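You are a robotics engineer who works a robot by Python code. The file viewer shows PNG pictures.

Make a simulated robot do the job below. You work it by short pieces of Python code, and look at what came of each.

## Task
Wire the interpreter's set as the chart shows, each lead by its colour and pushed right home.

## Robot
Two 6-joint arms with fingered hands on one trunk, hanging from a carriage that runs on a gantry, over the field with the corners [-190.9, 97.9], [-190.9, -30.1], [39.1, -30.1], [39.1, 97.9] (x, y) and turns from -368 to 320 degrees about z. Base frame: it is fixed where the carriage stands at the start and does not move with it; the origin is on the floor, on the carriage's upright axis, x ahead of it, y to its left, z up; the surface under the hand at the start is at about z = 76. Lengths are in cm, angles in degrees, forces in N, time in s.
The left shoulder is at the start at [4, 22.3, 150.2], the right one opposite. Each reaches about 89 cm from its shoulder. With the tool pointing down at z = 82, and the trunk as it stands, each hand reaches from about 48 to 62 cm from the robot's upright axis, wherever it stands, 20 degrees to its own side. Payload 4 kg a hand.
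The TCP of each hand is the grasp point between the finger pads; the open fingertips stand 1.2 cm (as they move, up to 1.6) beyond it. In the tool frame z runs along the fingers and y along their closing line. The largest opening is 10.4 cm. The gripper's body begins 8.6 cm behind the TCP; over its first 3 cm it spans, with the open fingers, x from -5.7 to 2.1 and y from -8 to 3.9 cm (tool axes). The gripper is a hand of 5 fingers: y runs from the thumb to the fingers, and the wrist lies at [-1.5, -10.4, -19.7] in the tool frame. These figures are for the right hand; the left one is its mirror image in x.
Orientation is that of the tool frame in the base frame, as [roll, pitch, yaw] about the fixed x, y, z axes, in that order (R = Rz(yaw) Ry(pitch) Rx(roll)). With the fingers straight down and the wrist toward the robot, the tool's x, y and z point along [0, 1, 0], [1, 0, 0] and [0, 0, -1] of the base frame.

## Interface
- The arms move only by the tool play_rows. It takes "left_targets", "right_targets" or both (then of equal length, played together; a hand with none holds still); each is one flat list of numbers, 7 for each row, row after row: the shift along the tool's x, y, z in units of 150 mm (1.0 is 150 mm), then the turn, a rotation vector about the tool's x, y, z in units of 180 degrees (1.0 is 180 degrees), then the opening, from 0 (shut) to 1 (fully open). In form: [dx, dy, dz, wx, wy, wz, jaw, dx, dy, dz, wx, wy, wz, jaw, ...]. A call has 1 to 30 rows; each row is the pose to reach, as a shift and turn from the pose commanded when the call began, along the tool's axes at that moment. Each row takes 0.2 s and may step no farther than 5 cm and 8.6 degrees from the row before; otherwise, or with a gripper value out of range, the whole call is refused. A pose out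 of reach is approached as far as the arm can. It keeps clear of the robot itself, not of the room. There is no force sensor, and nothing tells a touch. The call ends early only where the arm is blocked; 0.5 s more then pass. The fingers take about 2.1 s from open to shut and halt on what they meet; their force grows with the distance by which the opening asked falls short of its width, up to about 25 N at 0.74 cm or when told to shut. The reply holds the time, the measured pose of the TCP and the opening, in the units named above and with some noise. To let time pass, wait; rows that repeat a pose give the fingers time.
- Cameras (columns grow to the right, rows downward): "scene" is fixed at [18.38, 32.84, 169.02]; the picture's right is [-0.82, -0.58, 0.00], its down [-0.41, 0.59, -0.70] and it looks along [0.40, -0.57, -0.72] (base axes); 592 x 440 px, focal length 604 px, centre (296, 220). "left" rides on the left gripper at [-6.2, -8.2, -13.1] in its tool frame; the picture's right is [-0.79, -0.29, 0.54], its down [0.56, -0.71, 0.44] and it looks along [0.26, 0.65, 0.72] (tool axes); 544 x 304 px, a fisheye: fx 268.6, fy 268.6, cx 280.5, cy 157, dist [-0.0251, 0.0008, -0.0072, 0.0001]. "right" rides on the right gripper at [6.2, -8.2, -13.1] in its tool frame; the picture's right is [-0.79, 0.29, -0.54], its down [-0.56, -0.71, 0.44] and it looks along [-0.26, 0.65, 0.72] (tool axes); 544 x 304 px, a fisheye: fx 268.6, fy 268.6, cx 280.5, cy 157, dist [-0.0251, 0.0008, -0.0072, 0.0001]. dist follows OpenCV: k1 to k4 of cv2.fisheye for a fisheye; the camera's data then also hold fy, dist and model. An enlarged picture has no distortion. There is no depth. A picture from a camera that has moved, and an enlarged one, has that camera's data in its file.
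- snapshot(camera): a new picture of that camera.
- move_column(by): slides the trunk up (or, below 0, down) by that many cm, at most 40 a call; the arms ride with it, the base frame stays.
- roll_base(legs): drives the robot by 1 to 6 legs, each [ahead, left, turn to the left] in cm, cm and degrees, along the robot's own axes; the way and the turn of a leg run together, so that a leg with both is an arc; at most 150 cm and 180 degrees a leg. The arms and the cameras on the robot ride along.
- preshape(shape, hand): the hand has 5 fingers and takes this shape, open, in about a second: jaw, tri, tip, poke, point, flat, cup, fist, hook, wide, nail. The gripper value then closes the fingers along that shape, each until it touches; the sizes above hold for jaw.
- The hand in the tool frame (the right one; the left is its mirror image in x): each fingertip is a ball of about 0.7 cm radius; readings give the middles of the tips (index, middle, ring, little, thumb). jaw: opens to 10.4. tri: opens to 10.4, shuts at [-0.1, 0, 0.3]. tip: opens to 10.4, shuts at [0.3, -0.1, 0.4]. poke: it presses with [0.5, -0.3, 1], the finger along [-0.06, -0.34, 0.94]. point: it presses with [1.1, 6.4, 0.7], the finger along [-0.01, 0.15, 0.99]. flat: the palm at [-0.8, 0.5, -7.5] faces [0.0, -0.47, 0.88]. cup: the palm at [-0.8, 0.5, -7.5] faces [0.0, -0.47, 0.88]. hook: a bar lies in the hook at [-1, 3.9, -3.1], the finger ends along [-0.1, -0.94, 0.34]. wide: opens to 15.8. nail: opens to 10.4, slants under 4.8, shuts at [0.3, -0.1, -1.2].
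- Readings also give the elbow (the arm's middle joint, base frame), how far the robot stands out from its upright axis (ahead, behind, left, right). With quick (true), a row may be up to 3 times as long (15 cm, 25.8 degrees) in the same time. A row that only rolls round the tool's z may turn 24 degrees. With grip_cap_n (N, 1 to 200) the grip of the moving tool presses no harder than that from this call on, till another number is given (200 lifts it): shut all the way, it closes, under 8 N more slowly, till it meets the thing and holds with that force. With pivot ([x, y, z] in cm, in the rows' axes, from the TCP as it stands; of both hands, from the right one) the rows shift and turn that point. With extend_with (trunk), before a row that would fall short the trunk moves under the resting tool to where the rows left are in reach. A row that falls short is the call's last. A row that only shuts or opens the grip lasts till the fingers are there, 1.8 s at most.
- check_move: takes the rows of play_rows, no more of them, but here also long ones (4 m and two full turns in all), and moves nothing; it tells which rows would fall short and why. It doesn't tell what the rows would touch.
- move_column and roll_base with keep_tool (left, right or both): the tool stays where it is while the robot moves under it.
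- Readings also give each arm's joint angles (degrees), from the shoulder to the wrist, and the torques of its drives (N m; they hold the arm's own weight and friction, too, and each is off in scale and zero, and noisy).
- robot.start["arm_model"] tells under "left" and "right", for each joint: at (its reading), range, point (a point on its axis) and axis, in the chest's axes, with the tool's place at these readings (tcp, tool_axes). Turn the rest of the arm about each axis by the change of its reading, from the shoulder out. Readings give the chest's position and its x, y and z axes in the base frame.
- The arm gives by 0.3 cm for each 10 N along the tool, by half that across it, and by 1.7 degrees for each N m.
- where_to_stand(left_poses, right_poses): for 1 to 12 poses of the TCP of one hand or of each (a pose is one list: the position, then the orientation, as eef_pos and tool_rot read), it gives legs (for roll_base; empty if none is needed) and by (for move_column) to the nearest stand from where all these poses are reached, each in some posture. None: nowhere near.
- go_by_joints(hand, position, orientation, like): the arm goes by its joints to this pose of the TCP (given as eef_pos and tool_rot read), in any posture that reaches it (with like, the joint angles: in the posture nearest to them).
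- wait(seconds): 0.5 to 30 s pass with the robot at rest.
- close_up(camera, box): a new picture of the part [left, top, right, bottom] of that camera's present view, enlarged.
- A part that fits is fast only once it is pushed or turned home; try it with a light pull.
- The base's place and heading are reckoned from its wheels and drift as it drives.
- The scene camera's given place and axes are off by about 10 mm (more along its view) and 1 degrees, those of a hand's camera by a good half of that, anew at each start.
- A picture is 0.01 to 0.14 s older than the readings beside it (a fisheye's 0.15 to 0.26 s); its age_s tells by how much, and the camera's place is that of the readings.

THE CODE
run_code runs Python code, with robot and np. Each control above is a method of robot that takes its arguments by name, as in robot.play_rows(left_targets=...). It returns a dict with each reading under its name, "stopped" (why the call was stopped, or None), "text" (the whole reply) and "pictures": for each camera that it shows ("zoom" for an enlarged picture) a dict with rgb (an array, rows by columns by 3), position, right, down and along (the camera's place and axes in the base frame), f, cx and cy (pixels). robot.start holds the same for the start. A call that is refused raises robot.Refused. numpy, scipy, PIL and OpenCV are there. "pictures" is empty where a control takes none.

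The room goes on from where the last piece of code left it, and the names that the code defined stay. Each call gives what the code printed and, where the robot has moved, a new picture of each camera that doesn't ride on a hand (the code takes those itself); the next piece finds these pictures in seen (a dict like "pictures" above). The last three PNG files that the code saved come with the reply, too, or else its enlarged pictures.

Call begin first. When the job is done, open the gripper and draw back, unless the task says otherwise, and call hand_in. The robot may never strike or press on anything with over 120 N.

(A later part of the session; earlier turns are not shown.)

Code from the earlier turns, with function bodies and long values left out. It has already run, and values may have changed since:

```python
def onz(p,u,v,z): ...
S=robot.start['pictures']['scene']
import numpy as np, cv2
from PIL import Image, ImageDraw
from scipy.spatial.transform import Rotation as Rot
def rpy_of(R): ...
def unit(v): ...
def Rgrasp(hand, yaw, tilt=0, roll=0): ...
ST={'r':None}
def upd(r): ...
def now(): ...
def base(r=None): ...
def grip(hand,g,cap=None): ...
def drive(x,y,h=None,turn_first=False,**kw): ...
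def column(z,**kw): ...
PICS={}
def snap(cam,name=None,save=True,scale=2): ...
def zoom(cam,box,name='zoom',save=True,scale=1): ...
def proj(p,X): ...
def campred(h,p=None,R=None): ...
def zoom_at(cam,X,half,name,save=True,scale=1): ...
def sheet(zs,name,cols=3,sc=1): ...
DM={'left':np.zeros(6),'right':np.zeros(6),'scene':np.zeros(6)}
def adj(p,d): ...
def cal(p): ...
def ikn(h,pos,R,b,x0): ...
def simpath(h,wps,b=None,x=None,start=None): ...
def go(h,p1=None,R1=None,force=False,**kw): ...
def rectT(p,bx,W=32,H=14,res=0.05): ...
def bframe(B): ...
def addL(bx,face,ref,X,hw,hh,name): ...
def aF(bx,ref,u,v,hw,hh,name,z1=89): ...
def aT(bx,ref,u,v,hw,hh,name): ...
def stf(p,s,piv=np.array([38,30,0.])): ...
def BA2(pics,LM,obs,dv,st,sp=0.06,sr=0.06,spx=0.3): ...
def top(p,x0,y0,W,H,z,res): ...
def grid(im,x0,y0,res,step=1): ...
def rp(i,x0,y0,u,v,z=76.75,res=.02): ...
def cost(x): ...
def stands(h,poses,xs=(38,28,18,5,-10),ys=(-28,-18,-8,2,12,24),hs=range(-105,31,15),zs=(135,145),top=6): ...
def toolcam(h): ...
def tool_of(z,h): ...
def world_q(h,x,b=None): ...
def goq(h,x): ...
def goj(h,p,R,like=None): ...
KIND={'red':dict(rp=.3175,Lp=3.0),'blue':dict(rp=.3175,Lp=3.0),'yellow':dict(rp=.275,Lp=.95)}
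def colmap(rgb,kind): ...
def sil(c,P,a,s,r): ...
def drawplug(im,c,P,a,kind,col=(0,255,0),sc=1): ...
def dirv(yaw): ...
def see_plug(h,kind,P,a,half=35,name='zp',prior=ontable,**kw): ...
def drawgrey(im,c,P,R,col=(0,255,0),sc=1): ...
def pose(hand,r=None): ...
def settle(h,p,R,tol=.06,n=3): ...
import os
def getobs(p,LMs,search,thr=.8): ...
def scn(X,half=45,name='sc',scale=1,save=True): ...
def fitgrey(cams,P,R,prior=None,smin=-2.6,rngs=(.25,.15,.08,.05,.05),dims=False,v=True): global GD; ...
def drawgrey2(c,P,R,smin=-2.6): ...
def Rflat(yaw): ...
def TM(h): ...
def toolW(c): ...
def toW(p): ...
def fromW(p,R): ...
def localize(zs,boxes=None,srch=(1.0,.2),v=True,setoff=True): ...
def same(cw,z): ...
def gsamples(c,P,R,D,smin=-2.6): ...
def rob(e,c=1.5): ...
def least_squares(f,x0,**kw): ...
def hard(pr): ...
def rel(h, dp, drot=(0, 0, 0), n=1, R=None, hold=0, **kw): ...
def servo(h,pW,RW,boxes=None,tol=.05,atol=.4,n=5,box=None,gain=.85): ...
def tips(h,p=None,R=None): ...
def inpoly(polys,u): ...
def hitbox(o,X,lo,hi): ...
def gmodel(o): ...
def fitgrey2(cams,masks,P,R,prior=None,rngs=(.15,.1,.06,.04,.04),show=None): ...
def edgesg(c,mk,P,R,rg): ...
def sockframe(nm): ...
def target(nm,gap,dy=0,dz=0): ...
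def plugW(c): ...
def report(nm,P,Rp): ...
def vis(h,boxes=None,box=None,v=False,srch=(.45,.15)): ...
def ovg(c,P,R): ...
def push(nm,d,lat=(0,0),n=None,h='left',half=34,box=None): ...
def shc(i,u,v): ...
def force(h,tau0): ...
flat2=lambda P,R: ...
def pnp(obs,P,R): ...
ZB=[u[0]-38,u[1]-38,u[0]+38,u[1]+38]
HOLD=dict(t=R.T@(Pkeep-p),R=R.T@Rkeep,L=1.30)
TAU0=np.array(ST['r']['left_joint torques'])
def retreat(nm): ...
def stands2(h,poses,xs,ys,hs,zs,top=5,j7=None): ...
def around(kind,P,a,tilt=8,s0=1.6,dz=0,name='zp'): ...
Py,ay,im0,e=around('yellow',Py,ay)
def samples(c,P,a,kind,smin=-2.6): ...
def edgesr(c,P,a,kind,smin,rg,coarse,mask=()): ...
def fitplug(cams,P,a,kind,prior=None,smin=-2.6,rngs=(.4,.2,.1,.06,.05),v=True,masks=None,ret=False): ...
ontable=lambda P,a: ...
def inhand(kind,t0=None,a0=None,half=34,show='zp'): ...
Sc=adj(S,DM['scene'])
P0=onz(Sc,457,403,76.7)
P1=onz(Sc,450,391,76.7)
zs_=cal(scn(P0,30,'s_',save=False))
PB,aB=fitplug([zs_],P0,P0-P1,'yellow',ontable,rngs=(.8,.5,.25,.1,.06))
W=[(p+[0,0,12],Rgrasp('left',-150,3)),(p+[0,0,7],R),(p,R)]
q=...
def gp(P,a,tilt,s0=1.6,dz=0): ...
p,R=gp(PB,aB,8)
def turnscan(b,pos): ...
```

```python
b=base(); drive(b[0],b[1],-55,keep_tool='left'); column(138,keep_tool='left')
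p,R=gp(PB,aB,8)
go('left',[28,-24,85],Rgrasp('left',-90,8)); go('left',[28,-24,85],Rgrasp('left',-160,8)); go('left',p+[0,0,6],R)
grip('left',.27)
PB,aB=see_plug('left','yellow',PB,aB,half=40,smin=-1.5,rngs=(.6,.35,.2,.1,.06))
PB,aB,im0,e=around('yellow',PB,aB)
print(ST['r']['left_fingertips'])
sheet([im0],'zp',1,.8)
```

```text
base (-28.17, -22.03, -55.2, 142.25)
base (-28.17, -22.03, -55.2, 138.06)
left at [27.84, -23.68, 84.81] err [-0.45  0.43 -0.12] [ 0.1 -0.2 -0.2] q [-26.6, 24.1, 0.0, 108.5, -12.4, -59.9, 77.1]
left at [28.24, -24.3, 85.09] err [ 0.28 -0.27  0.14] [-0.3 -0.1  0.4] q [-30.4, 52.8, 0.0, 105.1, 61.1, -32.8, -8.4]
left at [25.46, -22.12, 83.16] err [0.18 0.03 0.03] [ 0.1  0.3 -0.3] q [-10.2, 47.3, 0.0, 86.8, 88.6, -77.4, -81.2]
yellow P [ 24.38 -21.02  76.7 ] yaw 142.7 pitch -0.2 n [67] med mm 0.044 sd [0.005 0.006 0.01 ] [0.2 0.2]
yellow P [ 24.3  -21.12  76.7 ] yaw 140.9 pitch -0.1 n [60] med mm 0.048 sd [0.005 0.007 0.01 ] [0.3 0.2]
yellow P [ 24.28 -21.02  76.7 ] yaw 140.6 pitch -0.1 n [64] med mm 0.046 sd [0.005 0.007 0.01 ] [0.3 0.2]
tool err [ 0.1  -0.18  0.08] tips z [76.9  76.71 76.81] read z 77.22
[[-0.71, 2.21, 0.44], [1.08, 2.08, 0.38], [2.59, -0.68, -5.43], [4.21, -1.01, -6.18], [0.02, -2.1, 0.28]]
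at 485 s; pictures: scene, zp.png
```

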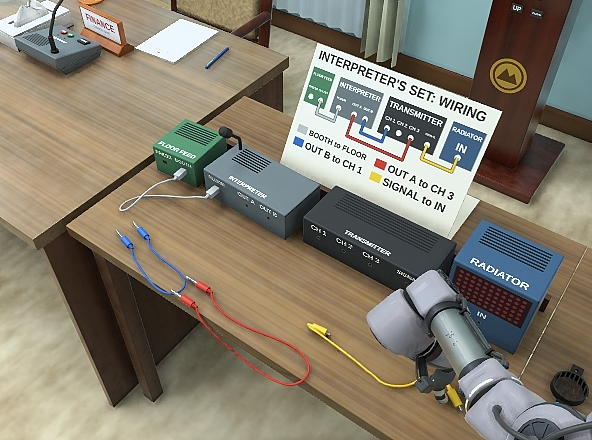

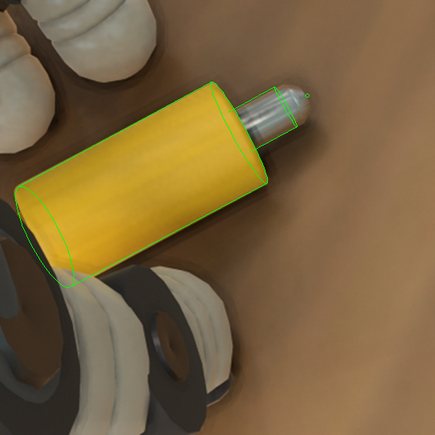

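```python
rel('left',aB*.12+[0,0,-.1]); now()
def close_lift(kind,P,a,h=3.4):
    r=grip('left',0.); robot.wait(seconds=1.); r=now(); print('closed',r['left_finger_gap'],r['left_fingertips'][:2],r['left_fingertips'][4])
    z=cal(zoom_at('left',P+a*(KIND[kind]['Lp']/2-.5),34,'g1',save=False)); p,R=toolW(z)
    P1,a1=fitplug([z],P,a,kind,lambda P,a:[(P[2]-76.7)/.03,a[2]/.02],smin=-.75); t1,al=R.T@(P1-p),R.T@a1; print('  on table, in tool',t1.round(2),al.round(3))
    im1=drawplug(z['rgb'],z,P1,a1,kind)
    rel('left',[0,0,h],n=6); robot.wait(seconds=1.); r=now(); print('lifted',r['left_finger_gap'],r['left_fingertips'][:2],r['left_fingertips'][4])
    t,al=inhand(kind,t1,al,show='g3'); im2=np.array(Image.open('g3.png')); os.remove('g3.png'); sheet([im1,im2],'zp',2,.8); return t,al
th,ah=close_lift('yellow',PB,aB)
```

```text
closed 1.68 [[-0.72, 1.39, 0.36], [1.02, 1.26, 0.14]] [-0.05, -0.87, 0.03]
yellow P [ 24.18 -21.22  76.7 ] yaw 132.7 pitch 0.3 n [39] med mm 0.018 sd [0.011 0.018 0.027] [0.7 0.9]
  on table, in tool [-1.59  0.2   0.58] [-0.981 -0.147  0.123]
lifted 1.52 [[-0.65, 1.3, 0.25], [1.08, 1.14, 0.3]] [-0.12, -0.96, 0.13]
yellow P [ 24.05 -21.25  79.82] yaw 143.6 pitch -13.0 n [55] med mm 0.026 sd [0.018 0.035 0.055] [0.7 0.9]
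  in tool [-1.64  0.23  0.78] yaw 2.2 tilt 20.9
at 492 s; pictures: scene, zp.png
```

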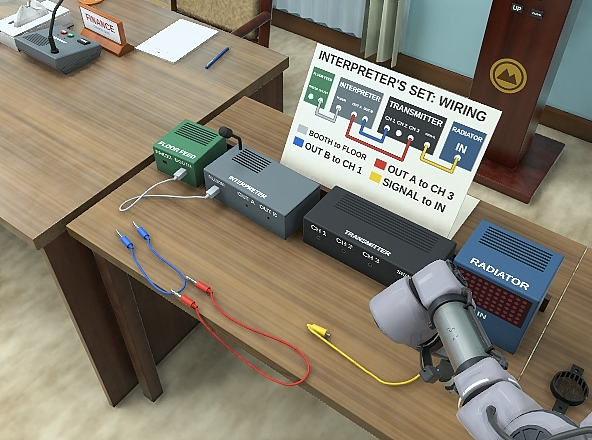

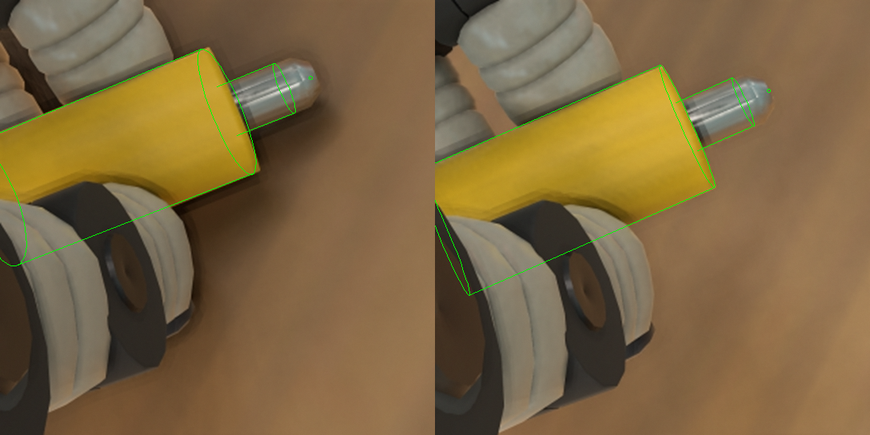

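```python
def setHOLD(t,a,kind):
    global HOLD
    y=unit(np.array([0,1.,0])-a*a[1]); HOLD=dict(t=t,R=np.c_[a,y,np.cross(a,y)],L=KIND[kind]['Lp'],kind=kind)
setHOLD(th,ah,'yellow'); print(HOLD['R'].round(2))
pt,Rt=target('in',5); print(pt,rpy_of(Rt))
W=[([28,-23,84],Rgrasp('left',-165,12)),([28,-24,84],Rgrasp('left',-120,18)),(pt+[0,0,1],Rt)]
print(simpath('left',W), simpath('left',W+[target('in',-1)]))
```

```text
[[-0.93  0.03 -0.36]
 [ 0.04  1.    0.  ]
 [ 0.36 -0.01 -0.93]]
[ 27.7804848  -28.13531111  80.12968614] [180.          20.88486603  87.96319285]
(True, array([-23.53661828,  20.35428143,  97.75642841, -11.99477842,
       -40.66011593,  81.06220421])) (True, array([-14.23278559,  12.49836943,  91.79398525, -15.22327916,
       -42.78525035,  75.22478055]))
at 492 s; pictures: none, as the robot has not moved
```

```python
go('left',*W[0],step=1.5,ang=5); go('left',*W[1],step=1.5,ang=5); robot.wait(seconds=.5)
c=vis('left',v=True,srch=(.8,.15)); p,R=toolW(c); Pp,Rp=plugW(c)
zz=same(c,zoom_at('left',fromW(Pp,R)[0],34,'g3',save=False)); zs_=cal(scn(Pp,25,'s_',save=False))
P1,a1=fitplug([zz],Pp,Rp[:,0],'yellow',None,smin=-.75); print((R.T@(P1-p)).round(2),(R.T@a1).round(3),ST['r']['left_fingertips'])
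sheet([drawplug(zz['rgb'],zz,P1,a1,'yellow'),drawplug(zs_['rgb'],zs_,P1,a1,'yellow')],'zp',2)
```

```text
left at [27.92, -23.0, 84.09] err [-0.03  0.15  0.15] [-0.1 -0.1 -0.2] q [-28.8, 55.5, 0.0, 100.3, 80.1, -35.1, -25.9]
left at [27.99, -24.02, 83.83] err [-0.21 -0.11 -0.07] [-0.1  0.   0.4] q [-34.0, 40.0, 0.0, 104.6, 17.4, -28.9, 54.2]
loc n [12, 3] med px 0.05 tool W [ 27.79 -24.03  83.92] W-base [0.04 0.08 0.  ] [-0.   -0.02 -0.07]
yellow P [ 27.12 -25.72  83.52] yaw -118.9 pitch -3.9 n [55] med mm 0.019 sd [0.033 0.022 0.062] [0.6 1. ]
[-1.59  0.27  0.93] [-0.927  0.016  0.374] [[-0.71, 1.37, 0.26], [0.96, 1.31, 0.26], [2.8, -0.49, -6.63], [4.33, -0.73, -7.09], [0.05, -0.99, 0.04]]
at 498 s; pictures: scene, zp.png
```

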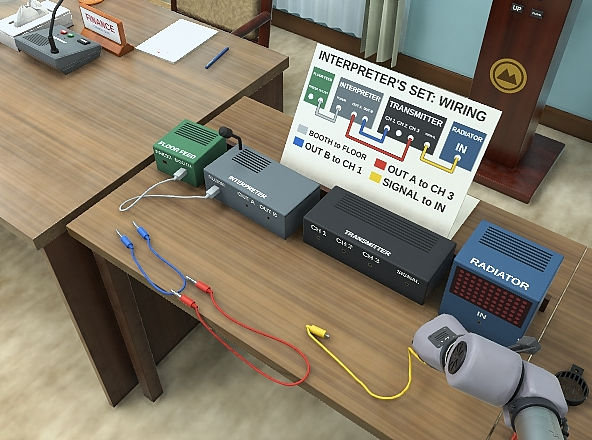

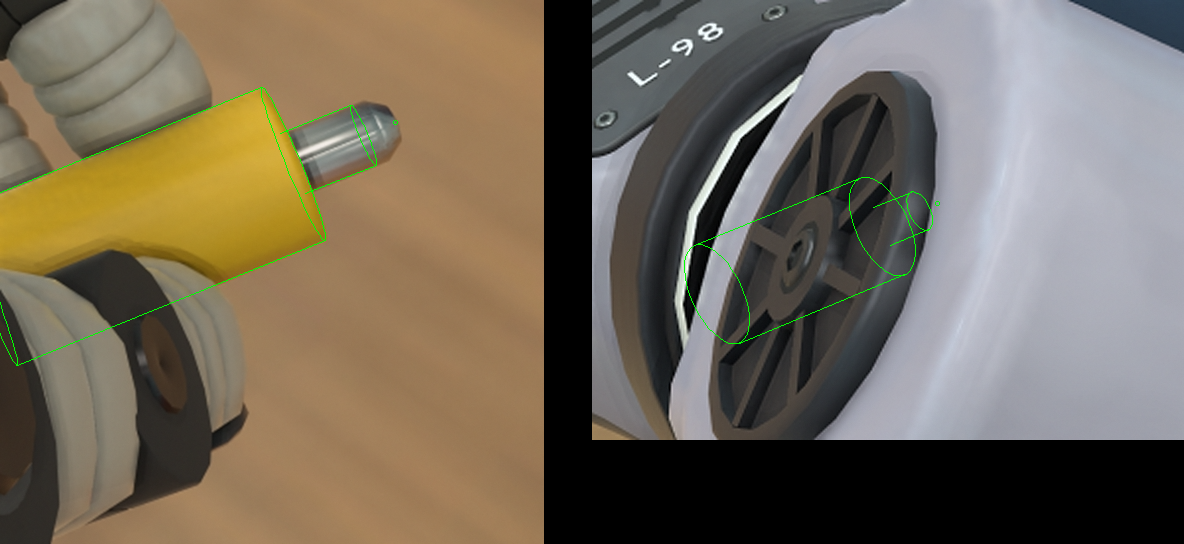

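```python
z=cal(PICS['g0']); Pt,at=fitplug([z],PB,aB,'yellow',None,smin=-.75); print('test: true',PB.round(2),'depth err',((Pt-PB)@unit(PB-z['position'])).round(2))
def inhand2(kind,c=None,half=30,show=None,bias=0):
    c=c or vis('left'); p,R=toolW(c); Pp,Rp=plugW(c)
    z=same(c,zoom_at('left',fromW(Pp+Rp[:,0]*(KIND[kind]['Lp']/2-.4),R)[0],half,'g3',save=False))
    ft=np.array(ST['r']['left_fingertips']); ym=((ft[0,1]+ft[1,1])/2+ft[4,1])/2
    def pr(P,a):
        t=R.T@(P-p); al=R.T@a; return [(t[1]-al[1]*t[0]/al[0]-ym)/.05]
    P,a=fitplug([z],Pp,Rp[:,0],kind,pr,smin=-.75,rngs=(.25,.15,.1,.06,.05)); t,al=R.T@(P-p),R.T@a
    print('  in tool',t.round(2),'yaw %.1f tilt %.1f'%(np.degrees(np.arctan2(al[1],-al[0])),np.degrees(np.arcsin(al[2]))),'tip',(t+al*KIND[kind]['Lp']).round(2),'ym',round(ym,2))
    return t,al,drawplug(z['rgb'],z,P,a,kind)
KIND['yellow']['Lp']=1.0
t,al,im=inhand2('yellow'); setHOLD(t,al,'yellow')
pt,Rt=target('in',3); go('left',*fromW(pt+[0,0,.5],Rt),step=1.5,ang=5); robot.wait(seconds=.5)
t,al,im=inhand2('yellow'); setHOLD(t,al,'yellow')
c=servo('left',*target('in',.4),None,tol=.05)
t,al,im=inhand2('yellow',c)
Pp,Rp=plugW(c); report('in',Pp,Rp[:,0])
z=snap('left',save=False)
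sheet([im,cv2.resize(z['rgb'],(973,544))],'zp',2,.8)
```

```text
yellow P [ 24.26 -21.06  76.64] yaw 147.7 pitch -11.1 n [53] med mm 0.01 sd [0.018 0.036 0.059] [0.7 1. ]
test: true [ 24.28 -21.02  76.7 ] depth err 0.08
yellow P [ 27.1  -25.7   83.58] yaw -118.8 pitch -4.1 n [55] med mm 0.02 sd [0.028 0.017 0.05 ] [0.6 0.9]
  in tool [-1.6   0.25  0.9 ] yaw 1.1 tilt 22.1 tip [-2.52  0.26  1.27] ym 0.18
left at [27.93, -30.13, 80.57] err [0.19 0.17 0.02] [-0.1 -0.2 -0.1] q [-20.5, 17.3, 0.0, 95.3, -13.9, -40.2, 80.7]
yellow P [ 27.98 -31.87  80.36] yaw -90.1 pitch -0.3 n [55] med mm 0.019 sd [0.032 0.01  0.05 ] [0.6 0.9]
  in tool [-1.6   0.23  0.87] yaw 1.2 tilt 22.5 tip [-2.52  0.25  1.26] ym 0.14
servo 5 err [ 0.05 -0.03 -0.05] [ 0.2  0.1 -0.1]
yellow P [ 28.   -34.54  79.93] yaw -89.9 pitch -0.0 n [55] med mm 0.018 sd [0.031 0.01  0.05 ] [0.6 0.9]
  in tool [-1.6   0.23  0.87] yaw 1.5 tilt 22.4 tip [-2.52  0.25  1.25] ym 0.14
in tip in/left/up [-0.37  0.05 -0.06] yaw -0.1 pitch -0.2
at 507 s; pictures: scene, zp.png
```

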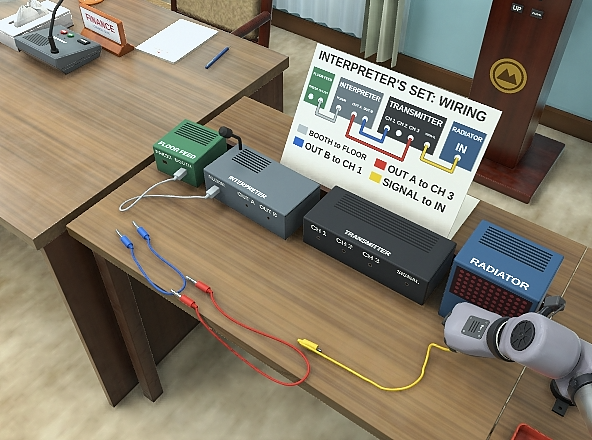

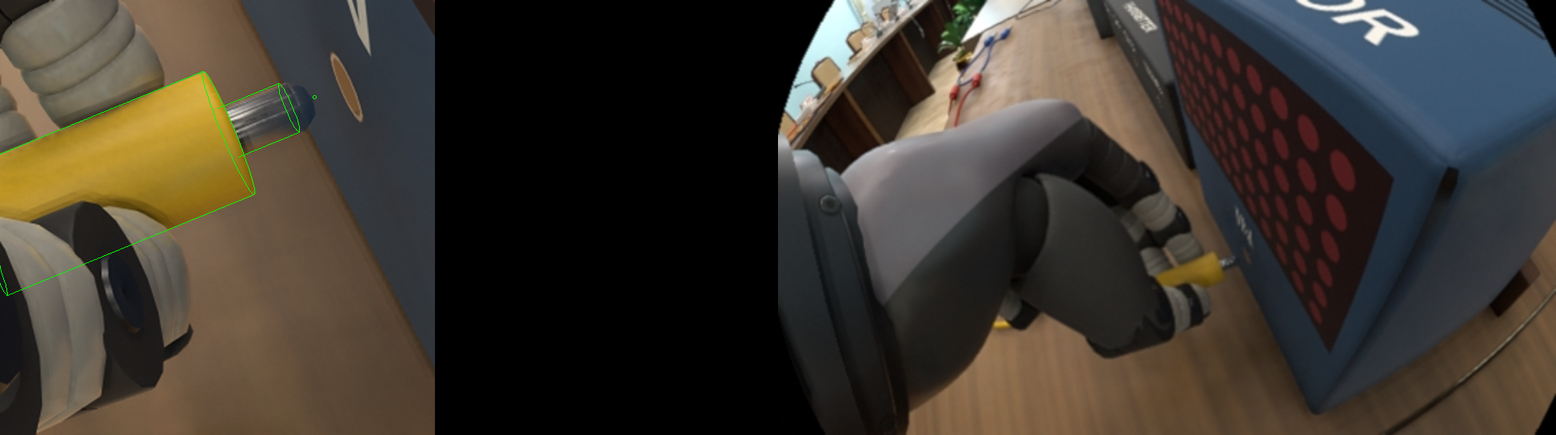

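```python
def pushr(nm,d,lat=(0,0),n=None,boxes='auto'):
    X,Rs=sockframe(nm); rel('left',Rs@[d,lat[0],lat[1]],n=n or max(1,int(abs(d)/.15)))
    r=upd(robot.wait(seconds=.5)); c=vis('left',None if boxes=='auto' else boxes); Pp,Rp=plugW(c); a=Rs.T@Rp[:,0]; tip=Rs.T@(Pp-X)+a*HOLD['L']
    z=same(c,zoom('left',ZB,'g4',save=False))
    print(nm,'cmd',d,'tip in/left/up',tip.round(2),'ang',np.degrees(a[1:]).round(1),'F',force('left',TAU0),'gap',r['left_finger_gap'])
    return drawplug(z['rgb'],z,Pp,Rp[:,0],HOLD['kind']),tip
def setZB(c,half=34):
    global ZB,TAU0
    Pp,Rp=plugW(c); u=proj(campred('left'),fromW(Pp+Rp[:,0]*(HOLD['L']/2-.5),Rp)[0])[0]; ZB=[u[0]-half,u[1]-half,u[0]+half,u[1]+half]; TAU0=np.array(ST['r']['left_joint torques'])
setZB(c); ims=[]
im,tip=pushr('in',.28,(-.04,.05)); TAU0=np.array(ST['r']['left_joint torques']); ims.append(im)
im,tip=pushr('in',.3,(-tip[1]*.7,-tip[2]*.7)); ims.append(im)
im,tip=pushr('in',.3); ims.append(im)
sheet(ims,'zp',3,.8)
```

```text
in cmd 0.28 tip in/left/up [-0.04 -0.03  0.03] ang [-0.1 -0.1] F [ 0.8 -0.2  0.5] gap 1.44
in cmd 0.3 tip in/left/up [ 0.23  0.03 -0.09] ang [-0.1 -0.1] F [ 1.  -4.8 -3. ] gap 1.49
in cmd 0.3 tip in/left/up [ 0.44 -0.05 -0.06] ang [ 0.  -0.2] F [ 0.9 -7.2 -4.1] gap 1.37
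at 511 s; pictures: scene, zp.png
```

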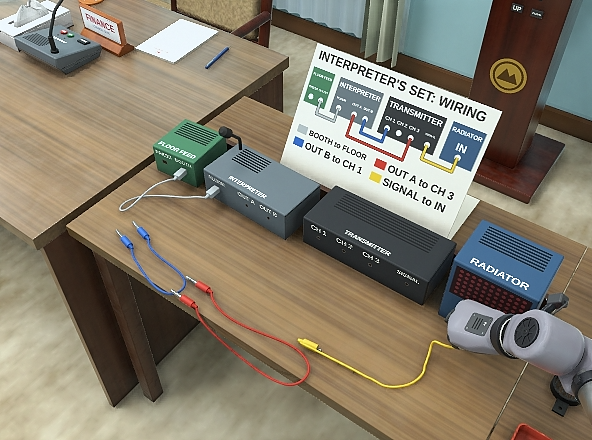

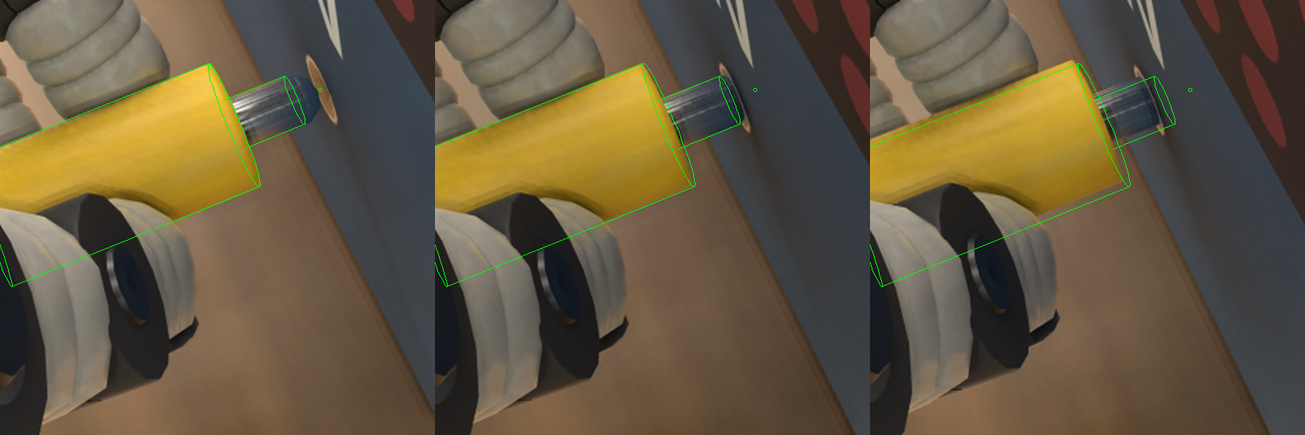

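```python
ims=[]
im,tip=pushr('in',.3,(.05,.06)); ims.append(im)
im,tip=pushr('in',.25); ims.append(im)
im,tip=pushr('in',.25); ims.append(im)
sheet(ims,'zp',3,.8)
```

```text
in cmd 0.3 tip in/left/up [ 0.52  0.04 -0.04] ang [ 0.1 -0.4] F [ 2.1 -8.1 -3.5] gap 1.37
in cmd 0.25 tip in/left/up [ 0.66  0.04 -0.03] ang [ 0.1 -0.5] F [  2.6 -11.9  -4.5] gap 1.37
too few landmarks
Traceback (most recent call last):
  File "code91", line 5, in <module>
    im,tip=pushr('in',.25); ims.append(im)
           ~~~~~^^^^^^^^^^
  File "code90", line 4, in pushr
    r=upd(robot.wait(seconds=.5)); c=vis('left',None if boxes=='auto' else boxes); Pp,Rp=plugW(c); a=Rs.T@Rp[:,0]; tip=Rs.T@(Pp-X)+a*HOLD['L']
                                     ~~~^^^^^^^^^^^^^^^^^^^^^^^^^^^^^^^^^^^^^^^^^
  File "code55", line 19, in vis
    if c is None: raise RuntimeError('lost')
                  ^^^^^^^^^^^^^^^^^^^^^^^^^^
RuntimeError: lost
at 514 s; pictures: scene, 1461_zoom.png, 1466_zoom.png, 1467_zoom.png
```

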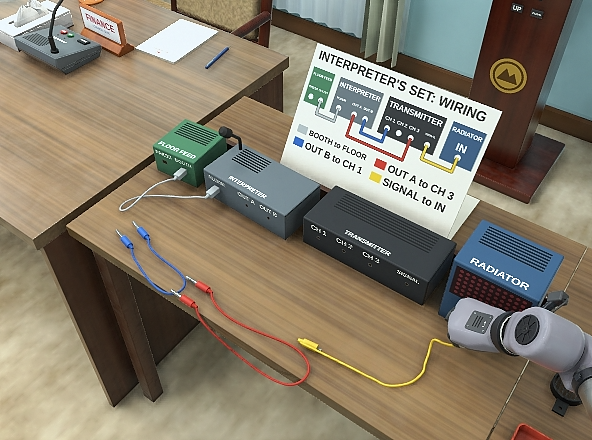

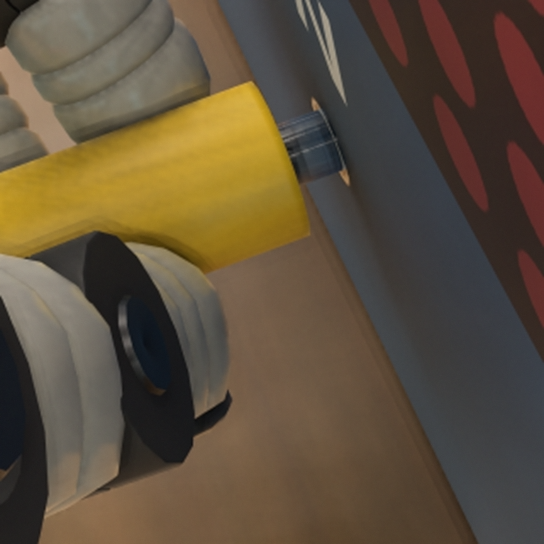

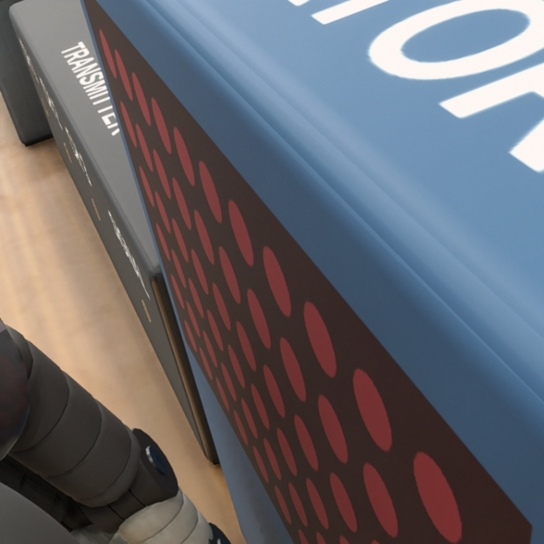

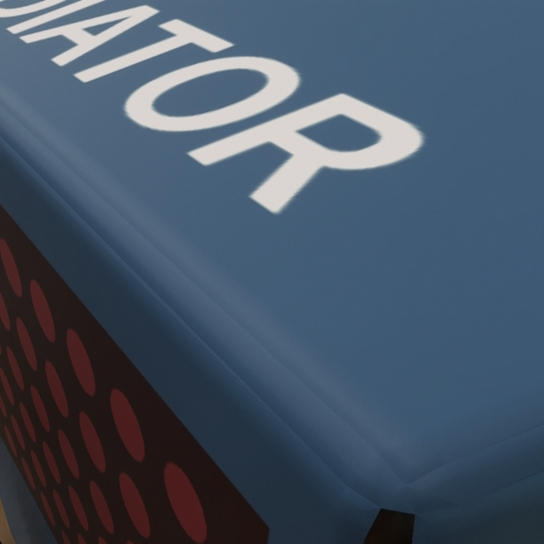

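```python
def pushb(nm,d,lat=(0,0)):
    X,Rs=sockframe(nm)
    if d or any(lat): rel('left',Rs@[d,lat[0],lat[1]],n=max(1,int(abs(d)/.15)))
    r=upd(robot.wait(seconds=.5)); z=toW(cal(zoom('left',ZB,'g4',save=False))); Pp,Rp=plugW(z); tip=Rs.T@(Pp+Rp[:,0]*HOLD['L']-X)
    print(nm,'cmd',d,'tip by readings',tip.round(2),'F',force('left',TAU0),'gap',r['left_finger_gap']); return z['rgb']
sheet([pushb('in',0)],'zp',1)
```

```text
in cmd 0 tip by readings [ 0.96  0.13 -0.09] F [  5.8 -15.2  -6.4] gap 1.37
at 515 s; pictures: scene, zp.png
```

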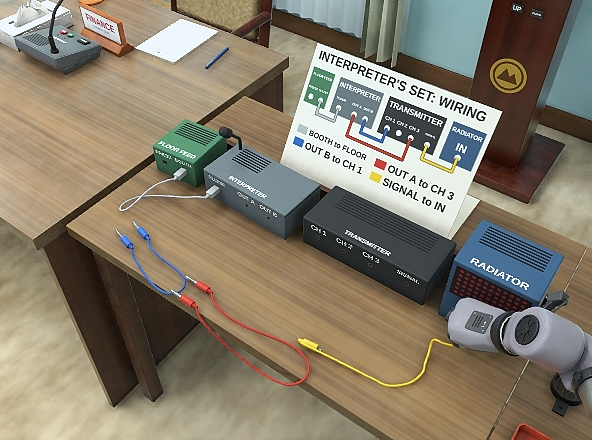

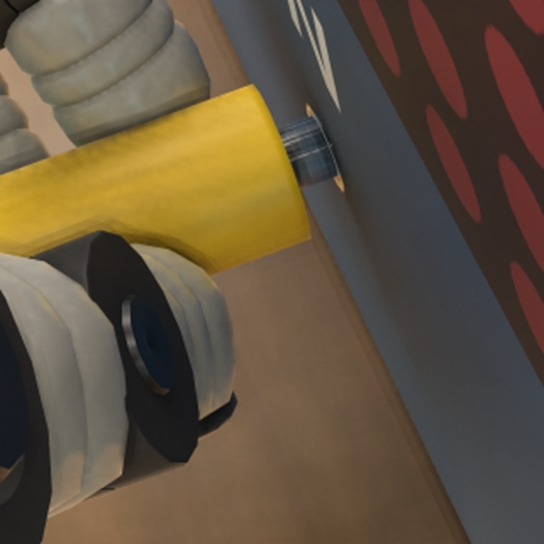

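```python
sheet([pushb('in',.2),pushb('in',.15)],'zp',2,.9)
```

```text
in cmd 0.2 tip by readings [ 1.23  0.11 -0.17] F [  5.6 -13.8  -5.8] gap 1.38
in cmd 0.15 tip by readings [ 1.26  0.11 -0.19] F [  5.9 -16.2  -6.6] gap 1.38
at 517 s; pictures: scene, zp.png
```

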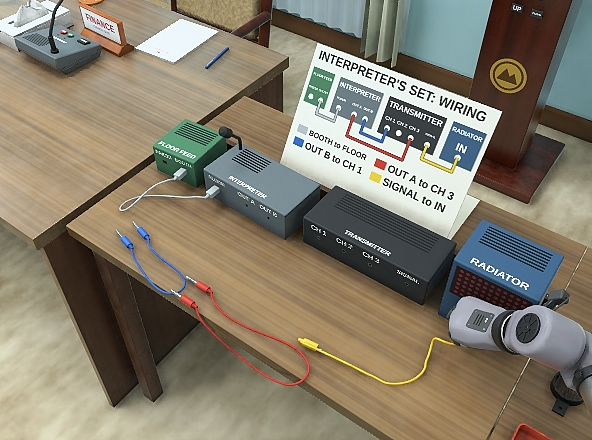

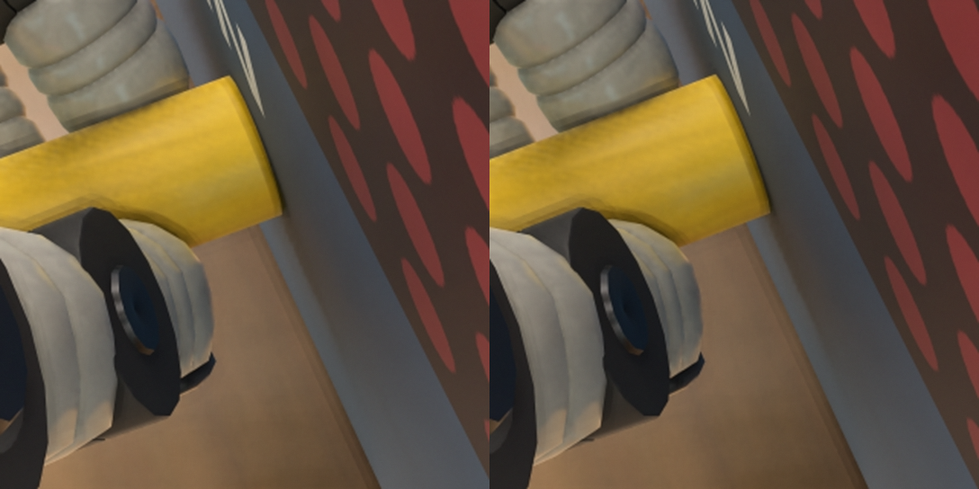

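```python
i1=pushb('in',-1.0); i2=pushb('in',.8); pushb('in',-.45)
grip('left',.28)
def retreat_r(nm,kind):
    X,Rs=sockframe(nm)
    rel('left',Rs@[-.6,0,.3],n=2); rel('left',Rs@[-3,0,3.],n=3); rel('left',[0,3,2],n=2)
    robot.wait(seconds=.5); c=vis('left',None,v=True)
    zz=same(c,zoom_at('left',fromW(X-Rs[:,0],Rs)[0],30,'g3',save=False))
    P,a=fitplug([zz],X,Rs[:,0],kind,lambda P,a:np.r_[(Rs.T@(P-X))[1:]/.02,(Rs.T@a)[1:]/.01],rngs=(.2,.1,.06))
    print('gap to face',(-(P-X)@Rs[:,0]).round(3)); return drawplug(zz['rgb'],zz,X,Rs[:,0],kind)
i3=retreat_r('in','yellow')
sheet([i1,i2,i3],'zp',3,.75)
```

```text
in cmd -1.0 tip by readings [ 1.06 -0.05 -0.1 ] F [ 2.8  0.2 -0.7] gap 1.32
in cmd 0.8 tip by readings [1.21 0.17 0.01] F [  3.8 -11.   -3.8] gap 1.4
in cmd -0.45 tip by readings [ 1.17 -0.01  0.02] F [ 1.3 -6.1 -1.7] gap 1.31
loc n [12, 2] med px 0.09 tool W [ 27.82 -27.42  85.47] W-base [-0.11 -0.04 -0.06] [-0.02  0.02 -0.09]
yellow P [ 27.95 -35.91  79.96] yaw -90.5 pitch -0.5 n [96] med mm 0.021 sd [0.008 0.008 0.016] [0.2 0.5]
gap to face -0.012
at 527 s; pictures: scene, zp.png
```

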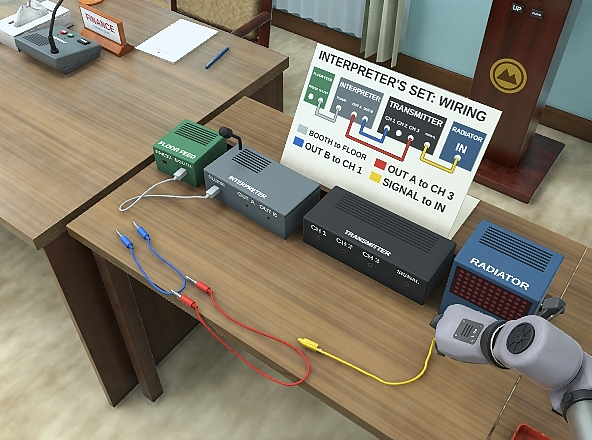

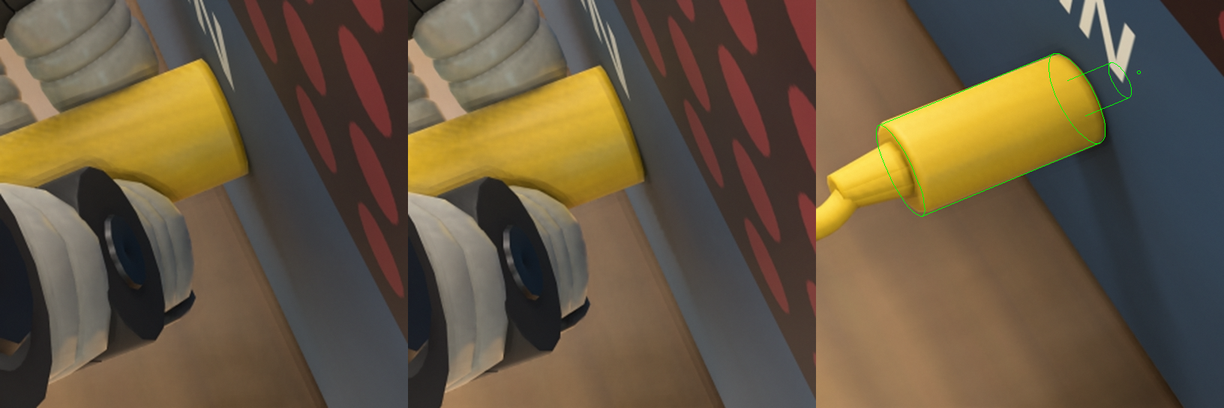

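```python
go('left',[30,-22,97],Rgrasp('left',-90,8))
P0=onz(Sc,303,342,76.7); P1=onz(Sc,315,347,76.7)
zs_=cal(scn(P0,40,'s_',save=False))
PA,aA=fitplug([zs_],P0,P0-P1,'yellow',ontable,rngs=(.8,.5,.25,.1,.06))
sheet([drawplug(zs_['rgb'],zs_,PA,aA,'yellow'),grid(top(zs_,58,-24,14,11,76.3,.025),58,-24,.025)],'zp',2)
p,R=gp(PA,aA,8)
o=stands2('left',[(p,R),(p+[0,0,7],R),([42.5,-33.5,80.5],Rgrasp('left',-90,8)),([44,-25,82],Rgrasp('left',-90,8))],(-15,-8,0,6),(-29,-22,-15),range(-75,-20,10),(140,145),j7=130,top=4)
```

```text
Traceback (most recent call last):
  File "code95", line 2, in <module>
    go('left',[30,-22,97],Rgrasp('left',-90,8))
    ~~^^^^^^^^^^^^^^^^^^^^^^^^^^^^^^^^^^^^^^^^^
  File "code13", line 33, in go
    if not ok and not force: raise RuntimeError(f'path not ok {x}')
                             ^^^^^^^^^^^^^^^^^^^^^^^^^^^^^^^^^^^^^^
RuntimeError: path not ok None
at 527 s; pictures: none, as the robot has not moved
```

```python
go('left',[31,-24,88],Rgrasp('left',-90,12)); column(150)
P0=onz(Sc,303,342,76.7); P1=onz(Sc,315,347,76.7)
zs_=cal(scn(P0,40,'s_',save=False))
PA,aA=fitplug([zs_],P0,P0-P1,'yellow',ontable,rngs=(.8,.5,.25,.1,.06))
sheet([drawplug(zs_['rgb'],zs_,PA,aA,'yellow'),grid(top(zs_,58,-24,14,11,76.3,.025),58,-24,.025)],'zp',2)
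p,R=gp(PA,aA,8)
o=stands2('left',[(p,R),(p+[0,0,7],R),([42.5,-33.5,80.5],Rgrasp('left',-90,8)),([44,-25,82],Rgrasp('left',-90,8))],(-15,-8,0,6),(-29,-22,-15),range(-75,-20,10),(140,145),j7=130,top=4)
```

```text
left at [31.0, -24.23, 87.95] err [ 0.02 -0.22  0.03] [-0.1  0.3  0.3] q [-26.9, 33.7, 0.0, 110.5, -4.0, -59.1, 83.1]
base (-28.17, -22.03, -55.2, 149.74)
yellow P [ 51.96 -16.    76.7 ] yaw 7.1 pitch 0.0 n [91] med mm 0.11 sd [0.006 0.007 0.01 ] [0.2 0.2]
0.56 (-15, -29, -45, 140) [[20, 17, 39, -17, -84, 141], [13, 20, 62, -13, -100, 136], [-6, 7, 86, -19, -50, 59], [-16, 20, 93, -8, -49, 62]]
0.68 (-8, -29, -45, 145) [[12, 12, 44, -19, -82, 147], [4, 15, 67, -16, -97, 142], [-12, 1, 81, -31, -41, 67], [-21, 12, 89, -21, -40, 67]]
0.88 (-15, -29, -55, 140) [[6, 26, 53, -2, -89, 146], [-1, 32, 74, 4, -103, 147], [-17, 17, 91, -17, -51, 74], [-30, 31, 96, -10, -46, 84]]
1.0 (-15, -22, -55, 140) [[16, 20, 45, -9, -89, 147], [9, 24, 67, -5, -105, 145], [-7, 10, 85, -22, -53, 71], [-19, 22, 94, -13, -52, 75]]
at 529 s; pictures: scene, zp.png
```

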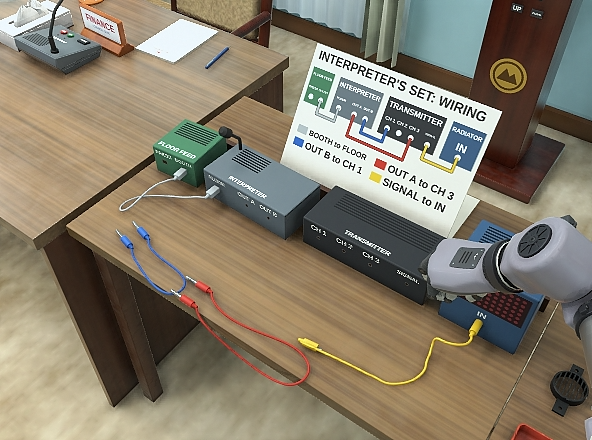

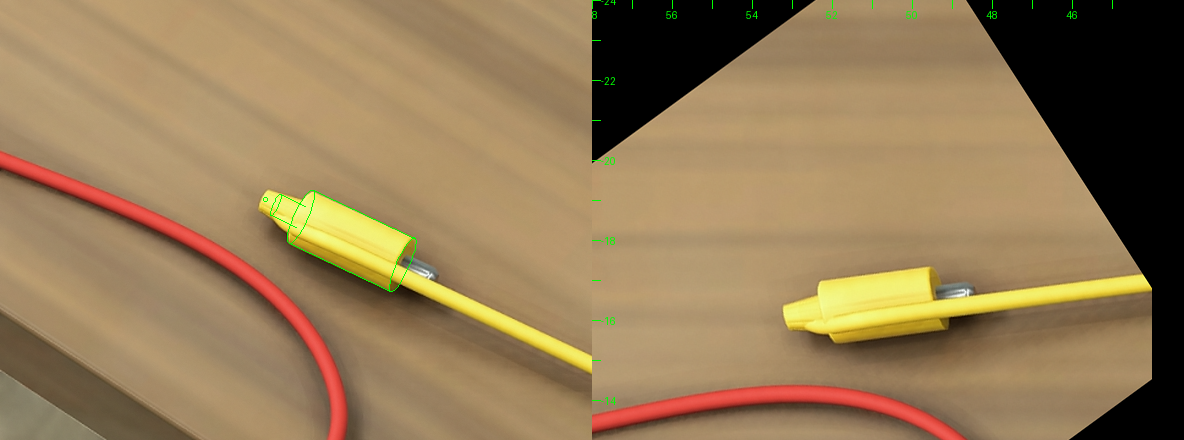

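```python
PA,aA=fitplug([zs_],PA-aA*2.8,-aA,'yellow',ontable,rngs=(.2,.1,.06))
p,R=gp(PA,aA,3)
o=stands2('left',[(p,R),(p+[0,-2,2],Rgrasp('left',-140,3)),(p+[-1,-5,2],Rgrasp('left',-110,3)),([48,-25,77.2],Rgrasp('left',-75,3)),([42.5,-33.5,80.5],Rgrasp('left',-90,8))],(-15,-8,0,6),(-22,-15,-8,0),range(-85,-40,10),(135,140),j7=-30,top=4)
```

```text
yellow P [ 49.21 -16.34  76.7 ] yaw -172.9 pitch -0.1 n [95] med mm 0.086 sd [0.005 0.007 0.01 ] [0.2 0.2]
0 (-15, -8, -65, 135) [[-15, 51, 76, 90, -38, -51], [-21, 44, 89, 33, -32, 23], [-13, 31, 89, 1, -50, 60], [1, 17, 77, -21, -70, 88], [2, 9, 85, -24, -66, 75]]
0.0 (-15, -8, -65, 140) [[-6, 44, 62, 91, -41, -64], [-14, 37, 78, 36, -29, 11], [-9, 27, 77, -3, -42, 58], [4, 15, 64, -25, -61, 92], [4, 8, 73, -27, -57, 80]]
0.01 (-15, -15, -55, 135) [[-5, 46, 72, 85, -49, -59], [-14, 41, 88, 41, -38, 5], [-9, 28, 89, 4, -49, 46], [2, 13, 78, -23, -66, 79], [1, 4, 87, -25, -63, 65]]
0.01 (-15, 0, -75, 135) [[-22, 55, 77, 92, -29, -43], [-25, 47, 87, 25, -29, 40], [-15, 35, 87, 0, -52, 71], [3, 21, 73, -17, -73, 95], [5, 14, 79, -21, -69, 84]]
at 529 s; pictures: none, as the robot has not moved
```

```python
drive(-15,-9,-63)
p,R=gp(PA,aA,3,s0=1.4)
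goj('left',p+[0,0,20],R,like=[-15,51,76,90,-45,-51])
column(137)
grip('left',.22)
robot.wait(seconds=.5); c=vis('left',v=True,srch=(1.2,.15))
c=servo('left',p+[0,-.1,2],R,tol=.08)
z0=same(c,zoom_at('left',fromW(PA,R)[0],45,'g0',save=False))
rel('left',[0,0,-1.85],n=5); robot.wait(seconds=.5); c=vis('left'); print(tips('left',*toolW(c)))
z1=same(c,zoom_at('left',fromW(PA,R)[0],45,'g1',save=False))
sheet([drawplug(z0['rgb'],z0,PA,aA,'yellow'),drawplug(z1['rgb'],z1,PA,aA,'yellow')],'zp',2,.9)
```

```text
base (-15.26, -9.42, -62.8, 149.85)
left [50.7, -16.27, 97.15] [-21.3, 60.0, 0.0, 86.5, 91.5, -35.0, -42.5]
base (-15.26, -9.42, -62.8, 136.93)
loc n [9, 5] med px 0.06 tool W [ 50.51 -16.16  84.22] W-base [-0.2   0.08  0.  ] [ 0.03 -0.05  0.04]
servo 3 err [ 0.07  0.03 -0.03] [ 0.  -0.   0.3]
[[ 50.33 -18.25  76.92]
 [ 52.01 -17.98  76.83]
 [ 50.54 -14.24  76.95]]
at 545 s; pictures: scene, zp.png
```

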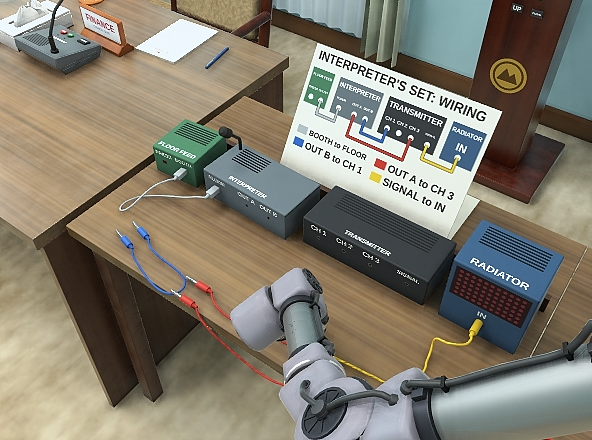

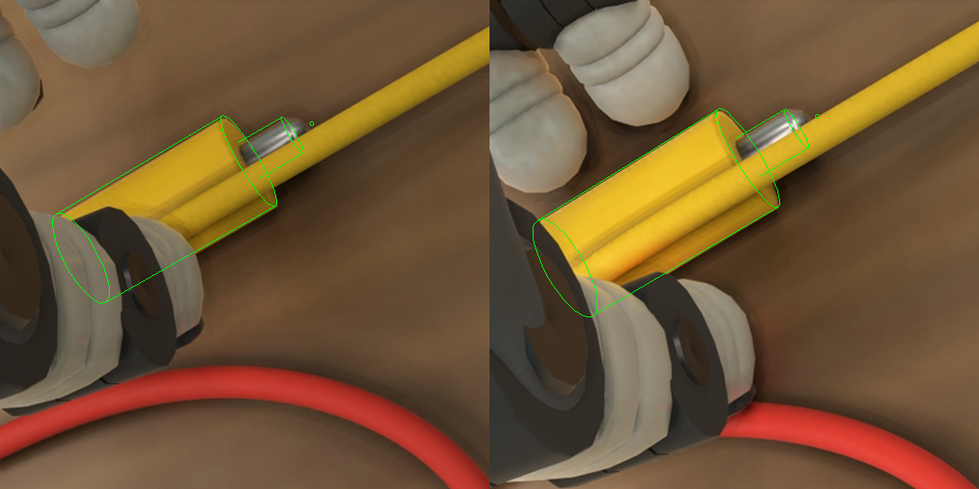

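```python
r=grip('left',0.,cap=10); robot.wait(seconds=.5); r=now(); print(r['left_finger_gap'],r['left_fingertips'])
rel('left',[0,-.5,1.2],n=3); z0=zoom_at('left',pose('left')[0],50,'g0',save=False)
go('left',[50.5,-19,78.6],Rgrasp('left',-140,3),step=1,ang=4); go('left',[49.5,-22,78.6],Rgrasp('left',-110,3),step=1,ang=4); go('left',[48.5,-24,78.4],Rgrasp('left',-72,3),step=1,ang=4)
z1=zoom_at('left',pose('left')[0],50,'g1',save=False)
go('left',[48.5,-24,77.25],Rgrasp('left',-72,3),step=.5)
grip('left',.33,cap=200); rel('left',[0,0,3],n=5); rel('left',[0,2,4],n=3); robot.wait(seconds=1)
c=vis('left',v=True); z2=same(c,zoom_at('left',[48,-23,76.7],50,'g2',save=False))
sheet([z0,z1,z2],'zp',3,.8)
```

```text
0.65 [[-0.55, 1.19, 0.44], [0.96, 1.13, 0.42], [2.68, -0.48, -6.52], [4.31, -0.8, -7.0], [0.03, -1.19, 0.31]]
left at [50.53, -19.28, 78.66] err [ 0.07 -0.11 -0.09] [-0.7  0.  -0.1] q [-14.6, 39.0, 0.0, 83.4, 36.0, -32.8, 12.3]
left at [49.43, -21.95, 78.74] err [-0.1   0.02  0.21] [ 0.4 -0.1 -0.1] q [-9.1, 26.9, 0.0, 83.2, -1.4, -47.3, 55.0]
left at [48.52, -24.03, 78.3] err [ 0.07 -0.02 -0.17] [-0.2 -0.2  0. ] q [2.3, 16.3, 0.0, 73.8, -21.3, -68.7, 89.0]
left at [48.37, -23.94, 77.27] err [-0.08 -0.04  0.12] [ 0.2  0.2 -0.1] q [2.8, 15.8, 0.0, 71.5, -22.0, -67.3, 89.4]
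loc n [11, 9] med px 0.08 tool W [ 48.27 -22.03  84.39] W-base [ 0.08 -0.01 -0.05] [-0.07  0.14 -0.16]
at 561 s; pictures: scene, zp.png
```

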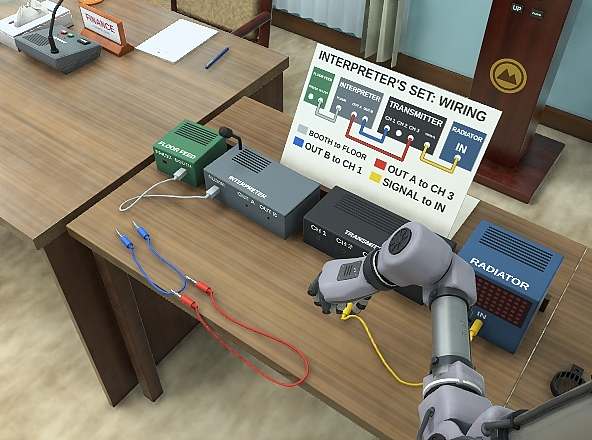

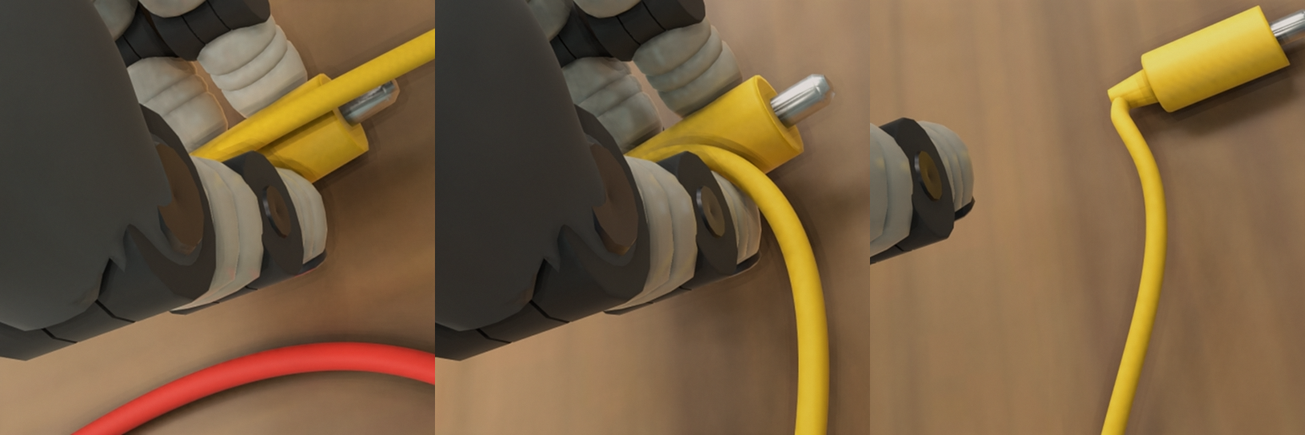

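```python
def guess(z,uf,ur):
    P0=onz(z,*uf,76.7); P1=onz(z,*ur,76.7); return P0,unit(P0-P1)
P0,a0=guess(z2,((1272-870)/.8,36/.8),((1155-870)/.8,83/.8)); print(P0,a0)
loose=lambda P,a:[(P[2]-a[2]*0-76.7)/.03,a[2]/.1]
zz=same(c,zoom_at('left',fromW(P0,np.eye(3))[0],35,'g3',save=False))
PA,aA=fitplug([zz],P0,a0,'yellow',loose)
def around(kind,P,a,tilt=8,s0=1.6,dz=0):
    p,R=gp(P,a,tilt,s0,dz); go('left',*fromW(p+[0,0,1.6],R),step=1.2,ang=4,v=False)
    c=servo('left',p+[0,0,1.6],R,tol=.08,n=3)
    z=same(c,zoom_at('left',fromW(P,R)[0],40,'g0',save=False)); P,a=fitplug([z],P,a,kind,loose,smin=-1.5,rngs=(.25,.15,.1,.07))
    p,R=gp(P,a,tilt,s0,dz); pc,Rc=toolW(c)
    rel('left',p-pc,np.degrees(Rot.from_matrix(R@Rc.T).as_rotvec()),n=4,R=Rc); robot.wait(seconds=.5); now()
    c=vis('left'); z=same(c,zoom_at('left',fromW(P,R)[0],40,'g0',save=False)); P,a=fitplug([z],P,a,kind,loose,smin=-1.5,rngs=(.25,.15,.1,.07))
    pc,Rc=toolW(z); p,R=gp(P,a,tilt,s0,dz); print('tool err',(pc-p).round(2),'tips z',tips('left',pc,Rc)[:,2])
    return P,a,drawplug(z['rgb'],z,P,a,kind),p-pc
grip('left',.25)
PA,aA,im0,e=around('yellow',PA,aA,tilt=6,dz=.04)
sheet([im0],'zp',1,.8)
```

```text
[ 49.63649217 -27.80454973  76.7       ] [ 0.1813362  -0.98342116  0.        ]
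yellow P [ 49.67 -27.86  76.68] yaw -79.0 pitch -0.4 n [68] med mm 0.016 sd [0.011 0.004 0.028] [0.2 0.4]
servo 1 err [0.06 0.05 0.02] [ 0.2  0.1 -0.2]
yellow P [ 49.66 -27.86  76.7 ] yaw -78.9 pitch 0.3 n [67] med mm 0.027 sd [0.015 0.008 0.026] [0.3 0.4]
yellow P [ 49.67 -27.85  76.68] yaw -78.9 pitch -0.2 n [74] med mm 0.019 sd [0.015 0.008 0.024] [0.3 0.4]
tool err [ 0.09 -0.06  0.12] tips z [76.99 76.85 76.88]
at 567 s; pictures: scene, zp.png
```

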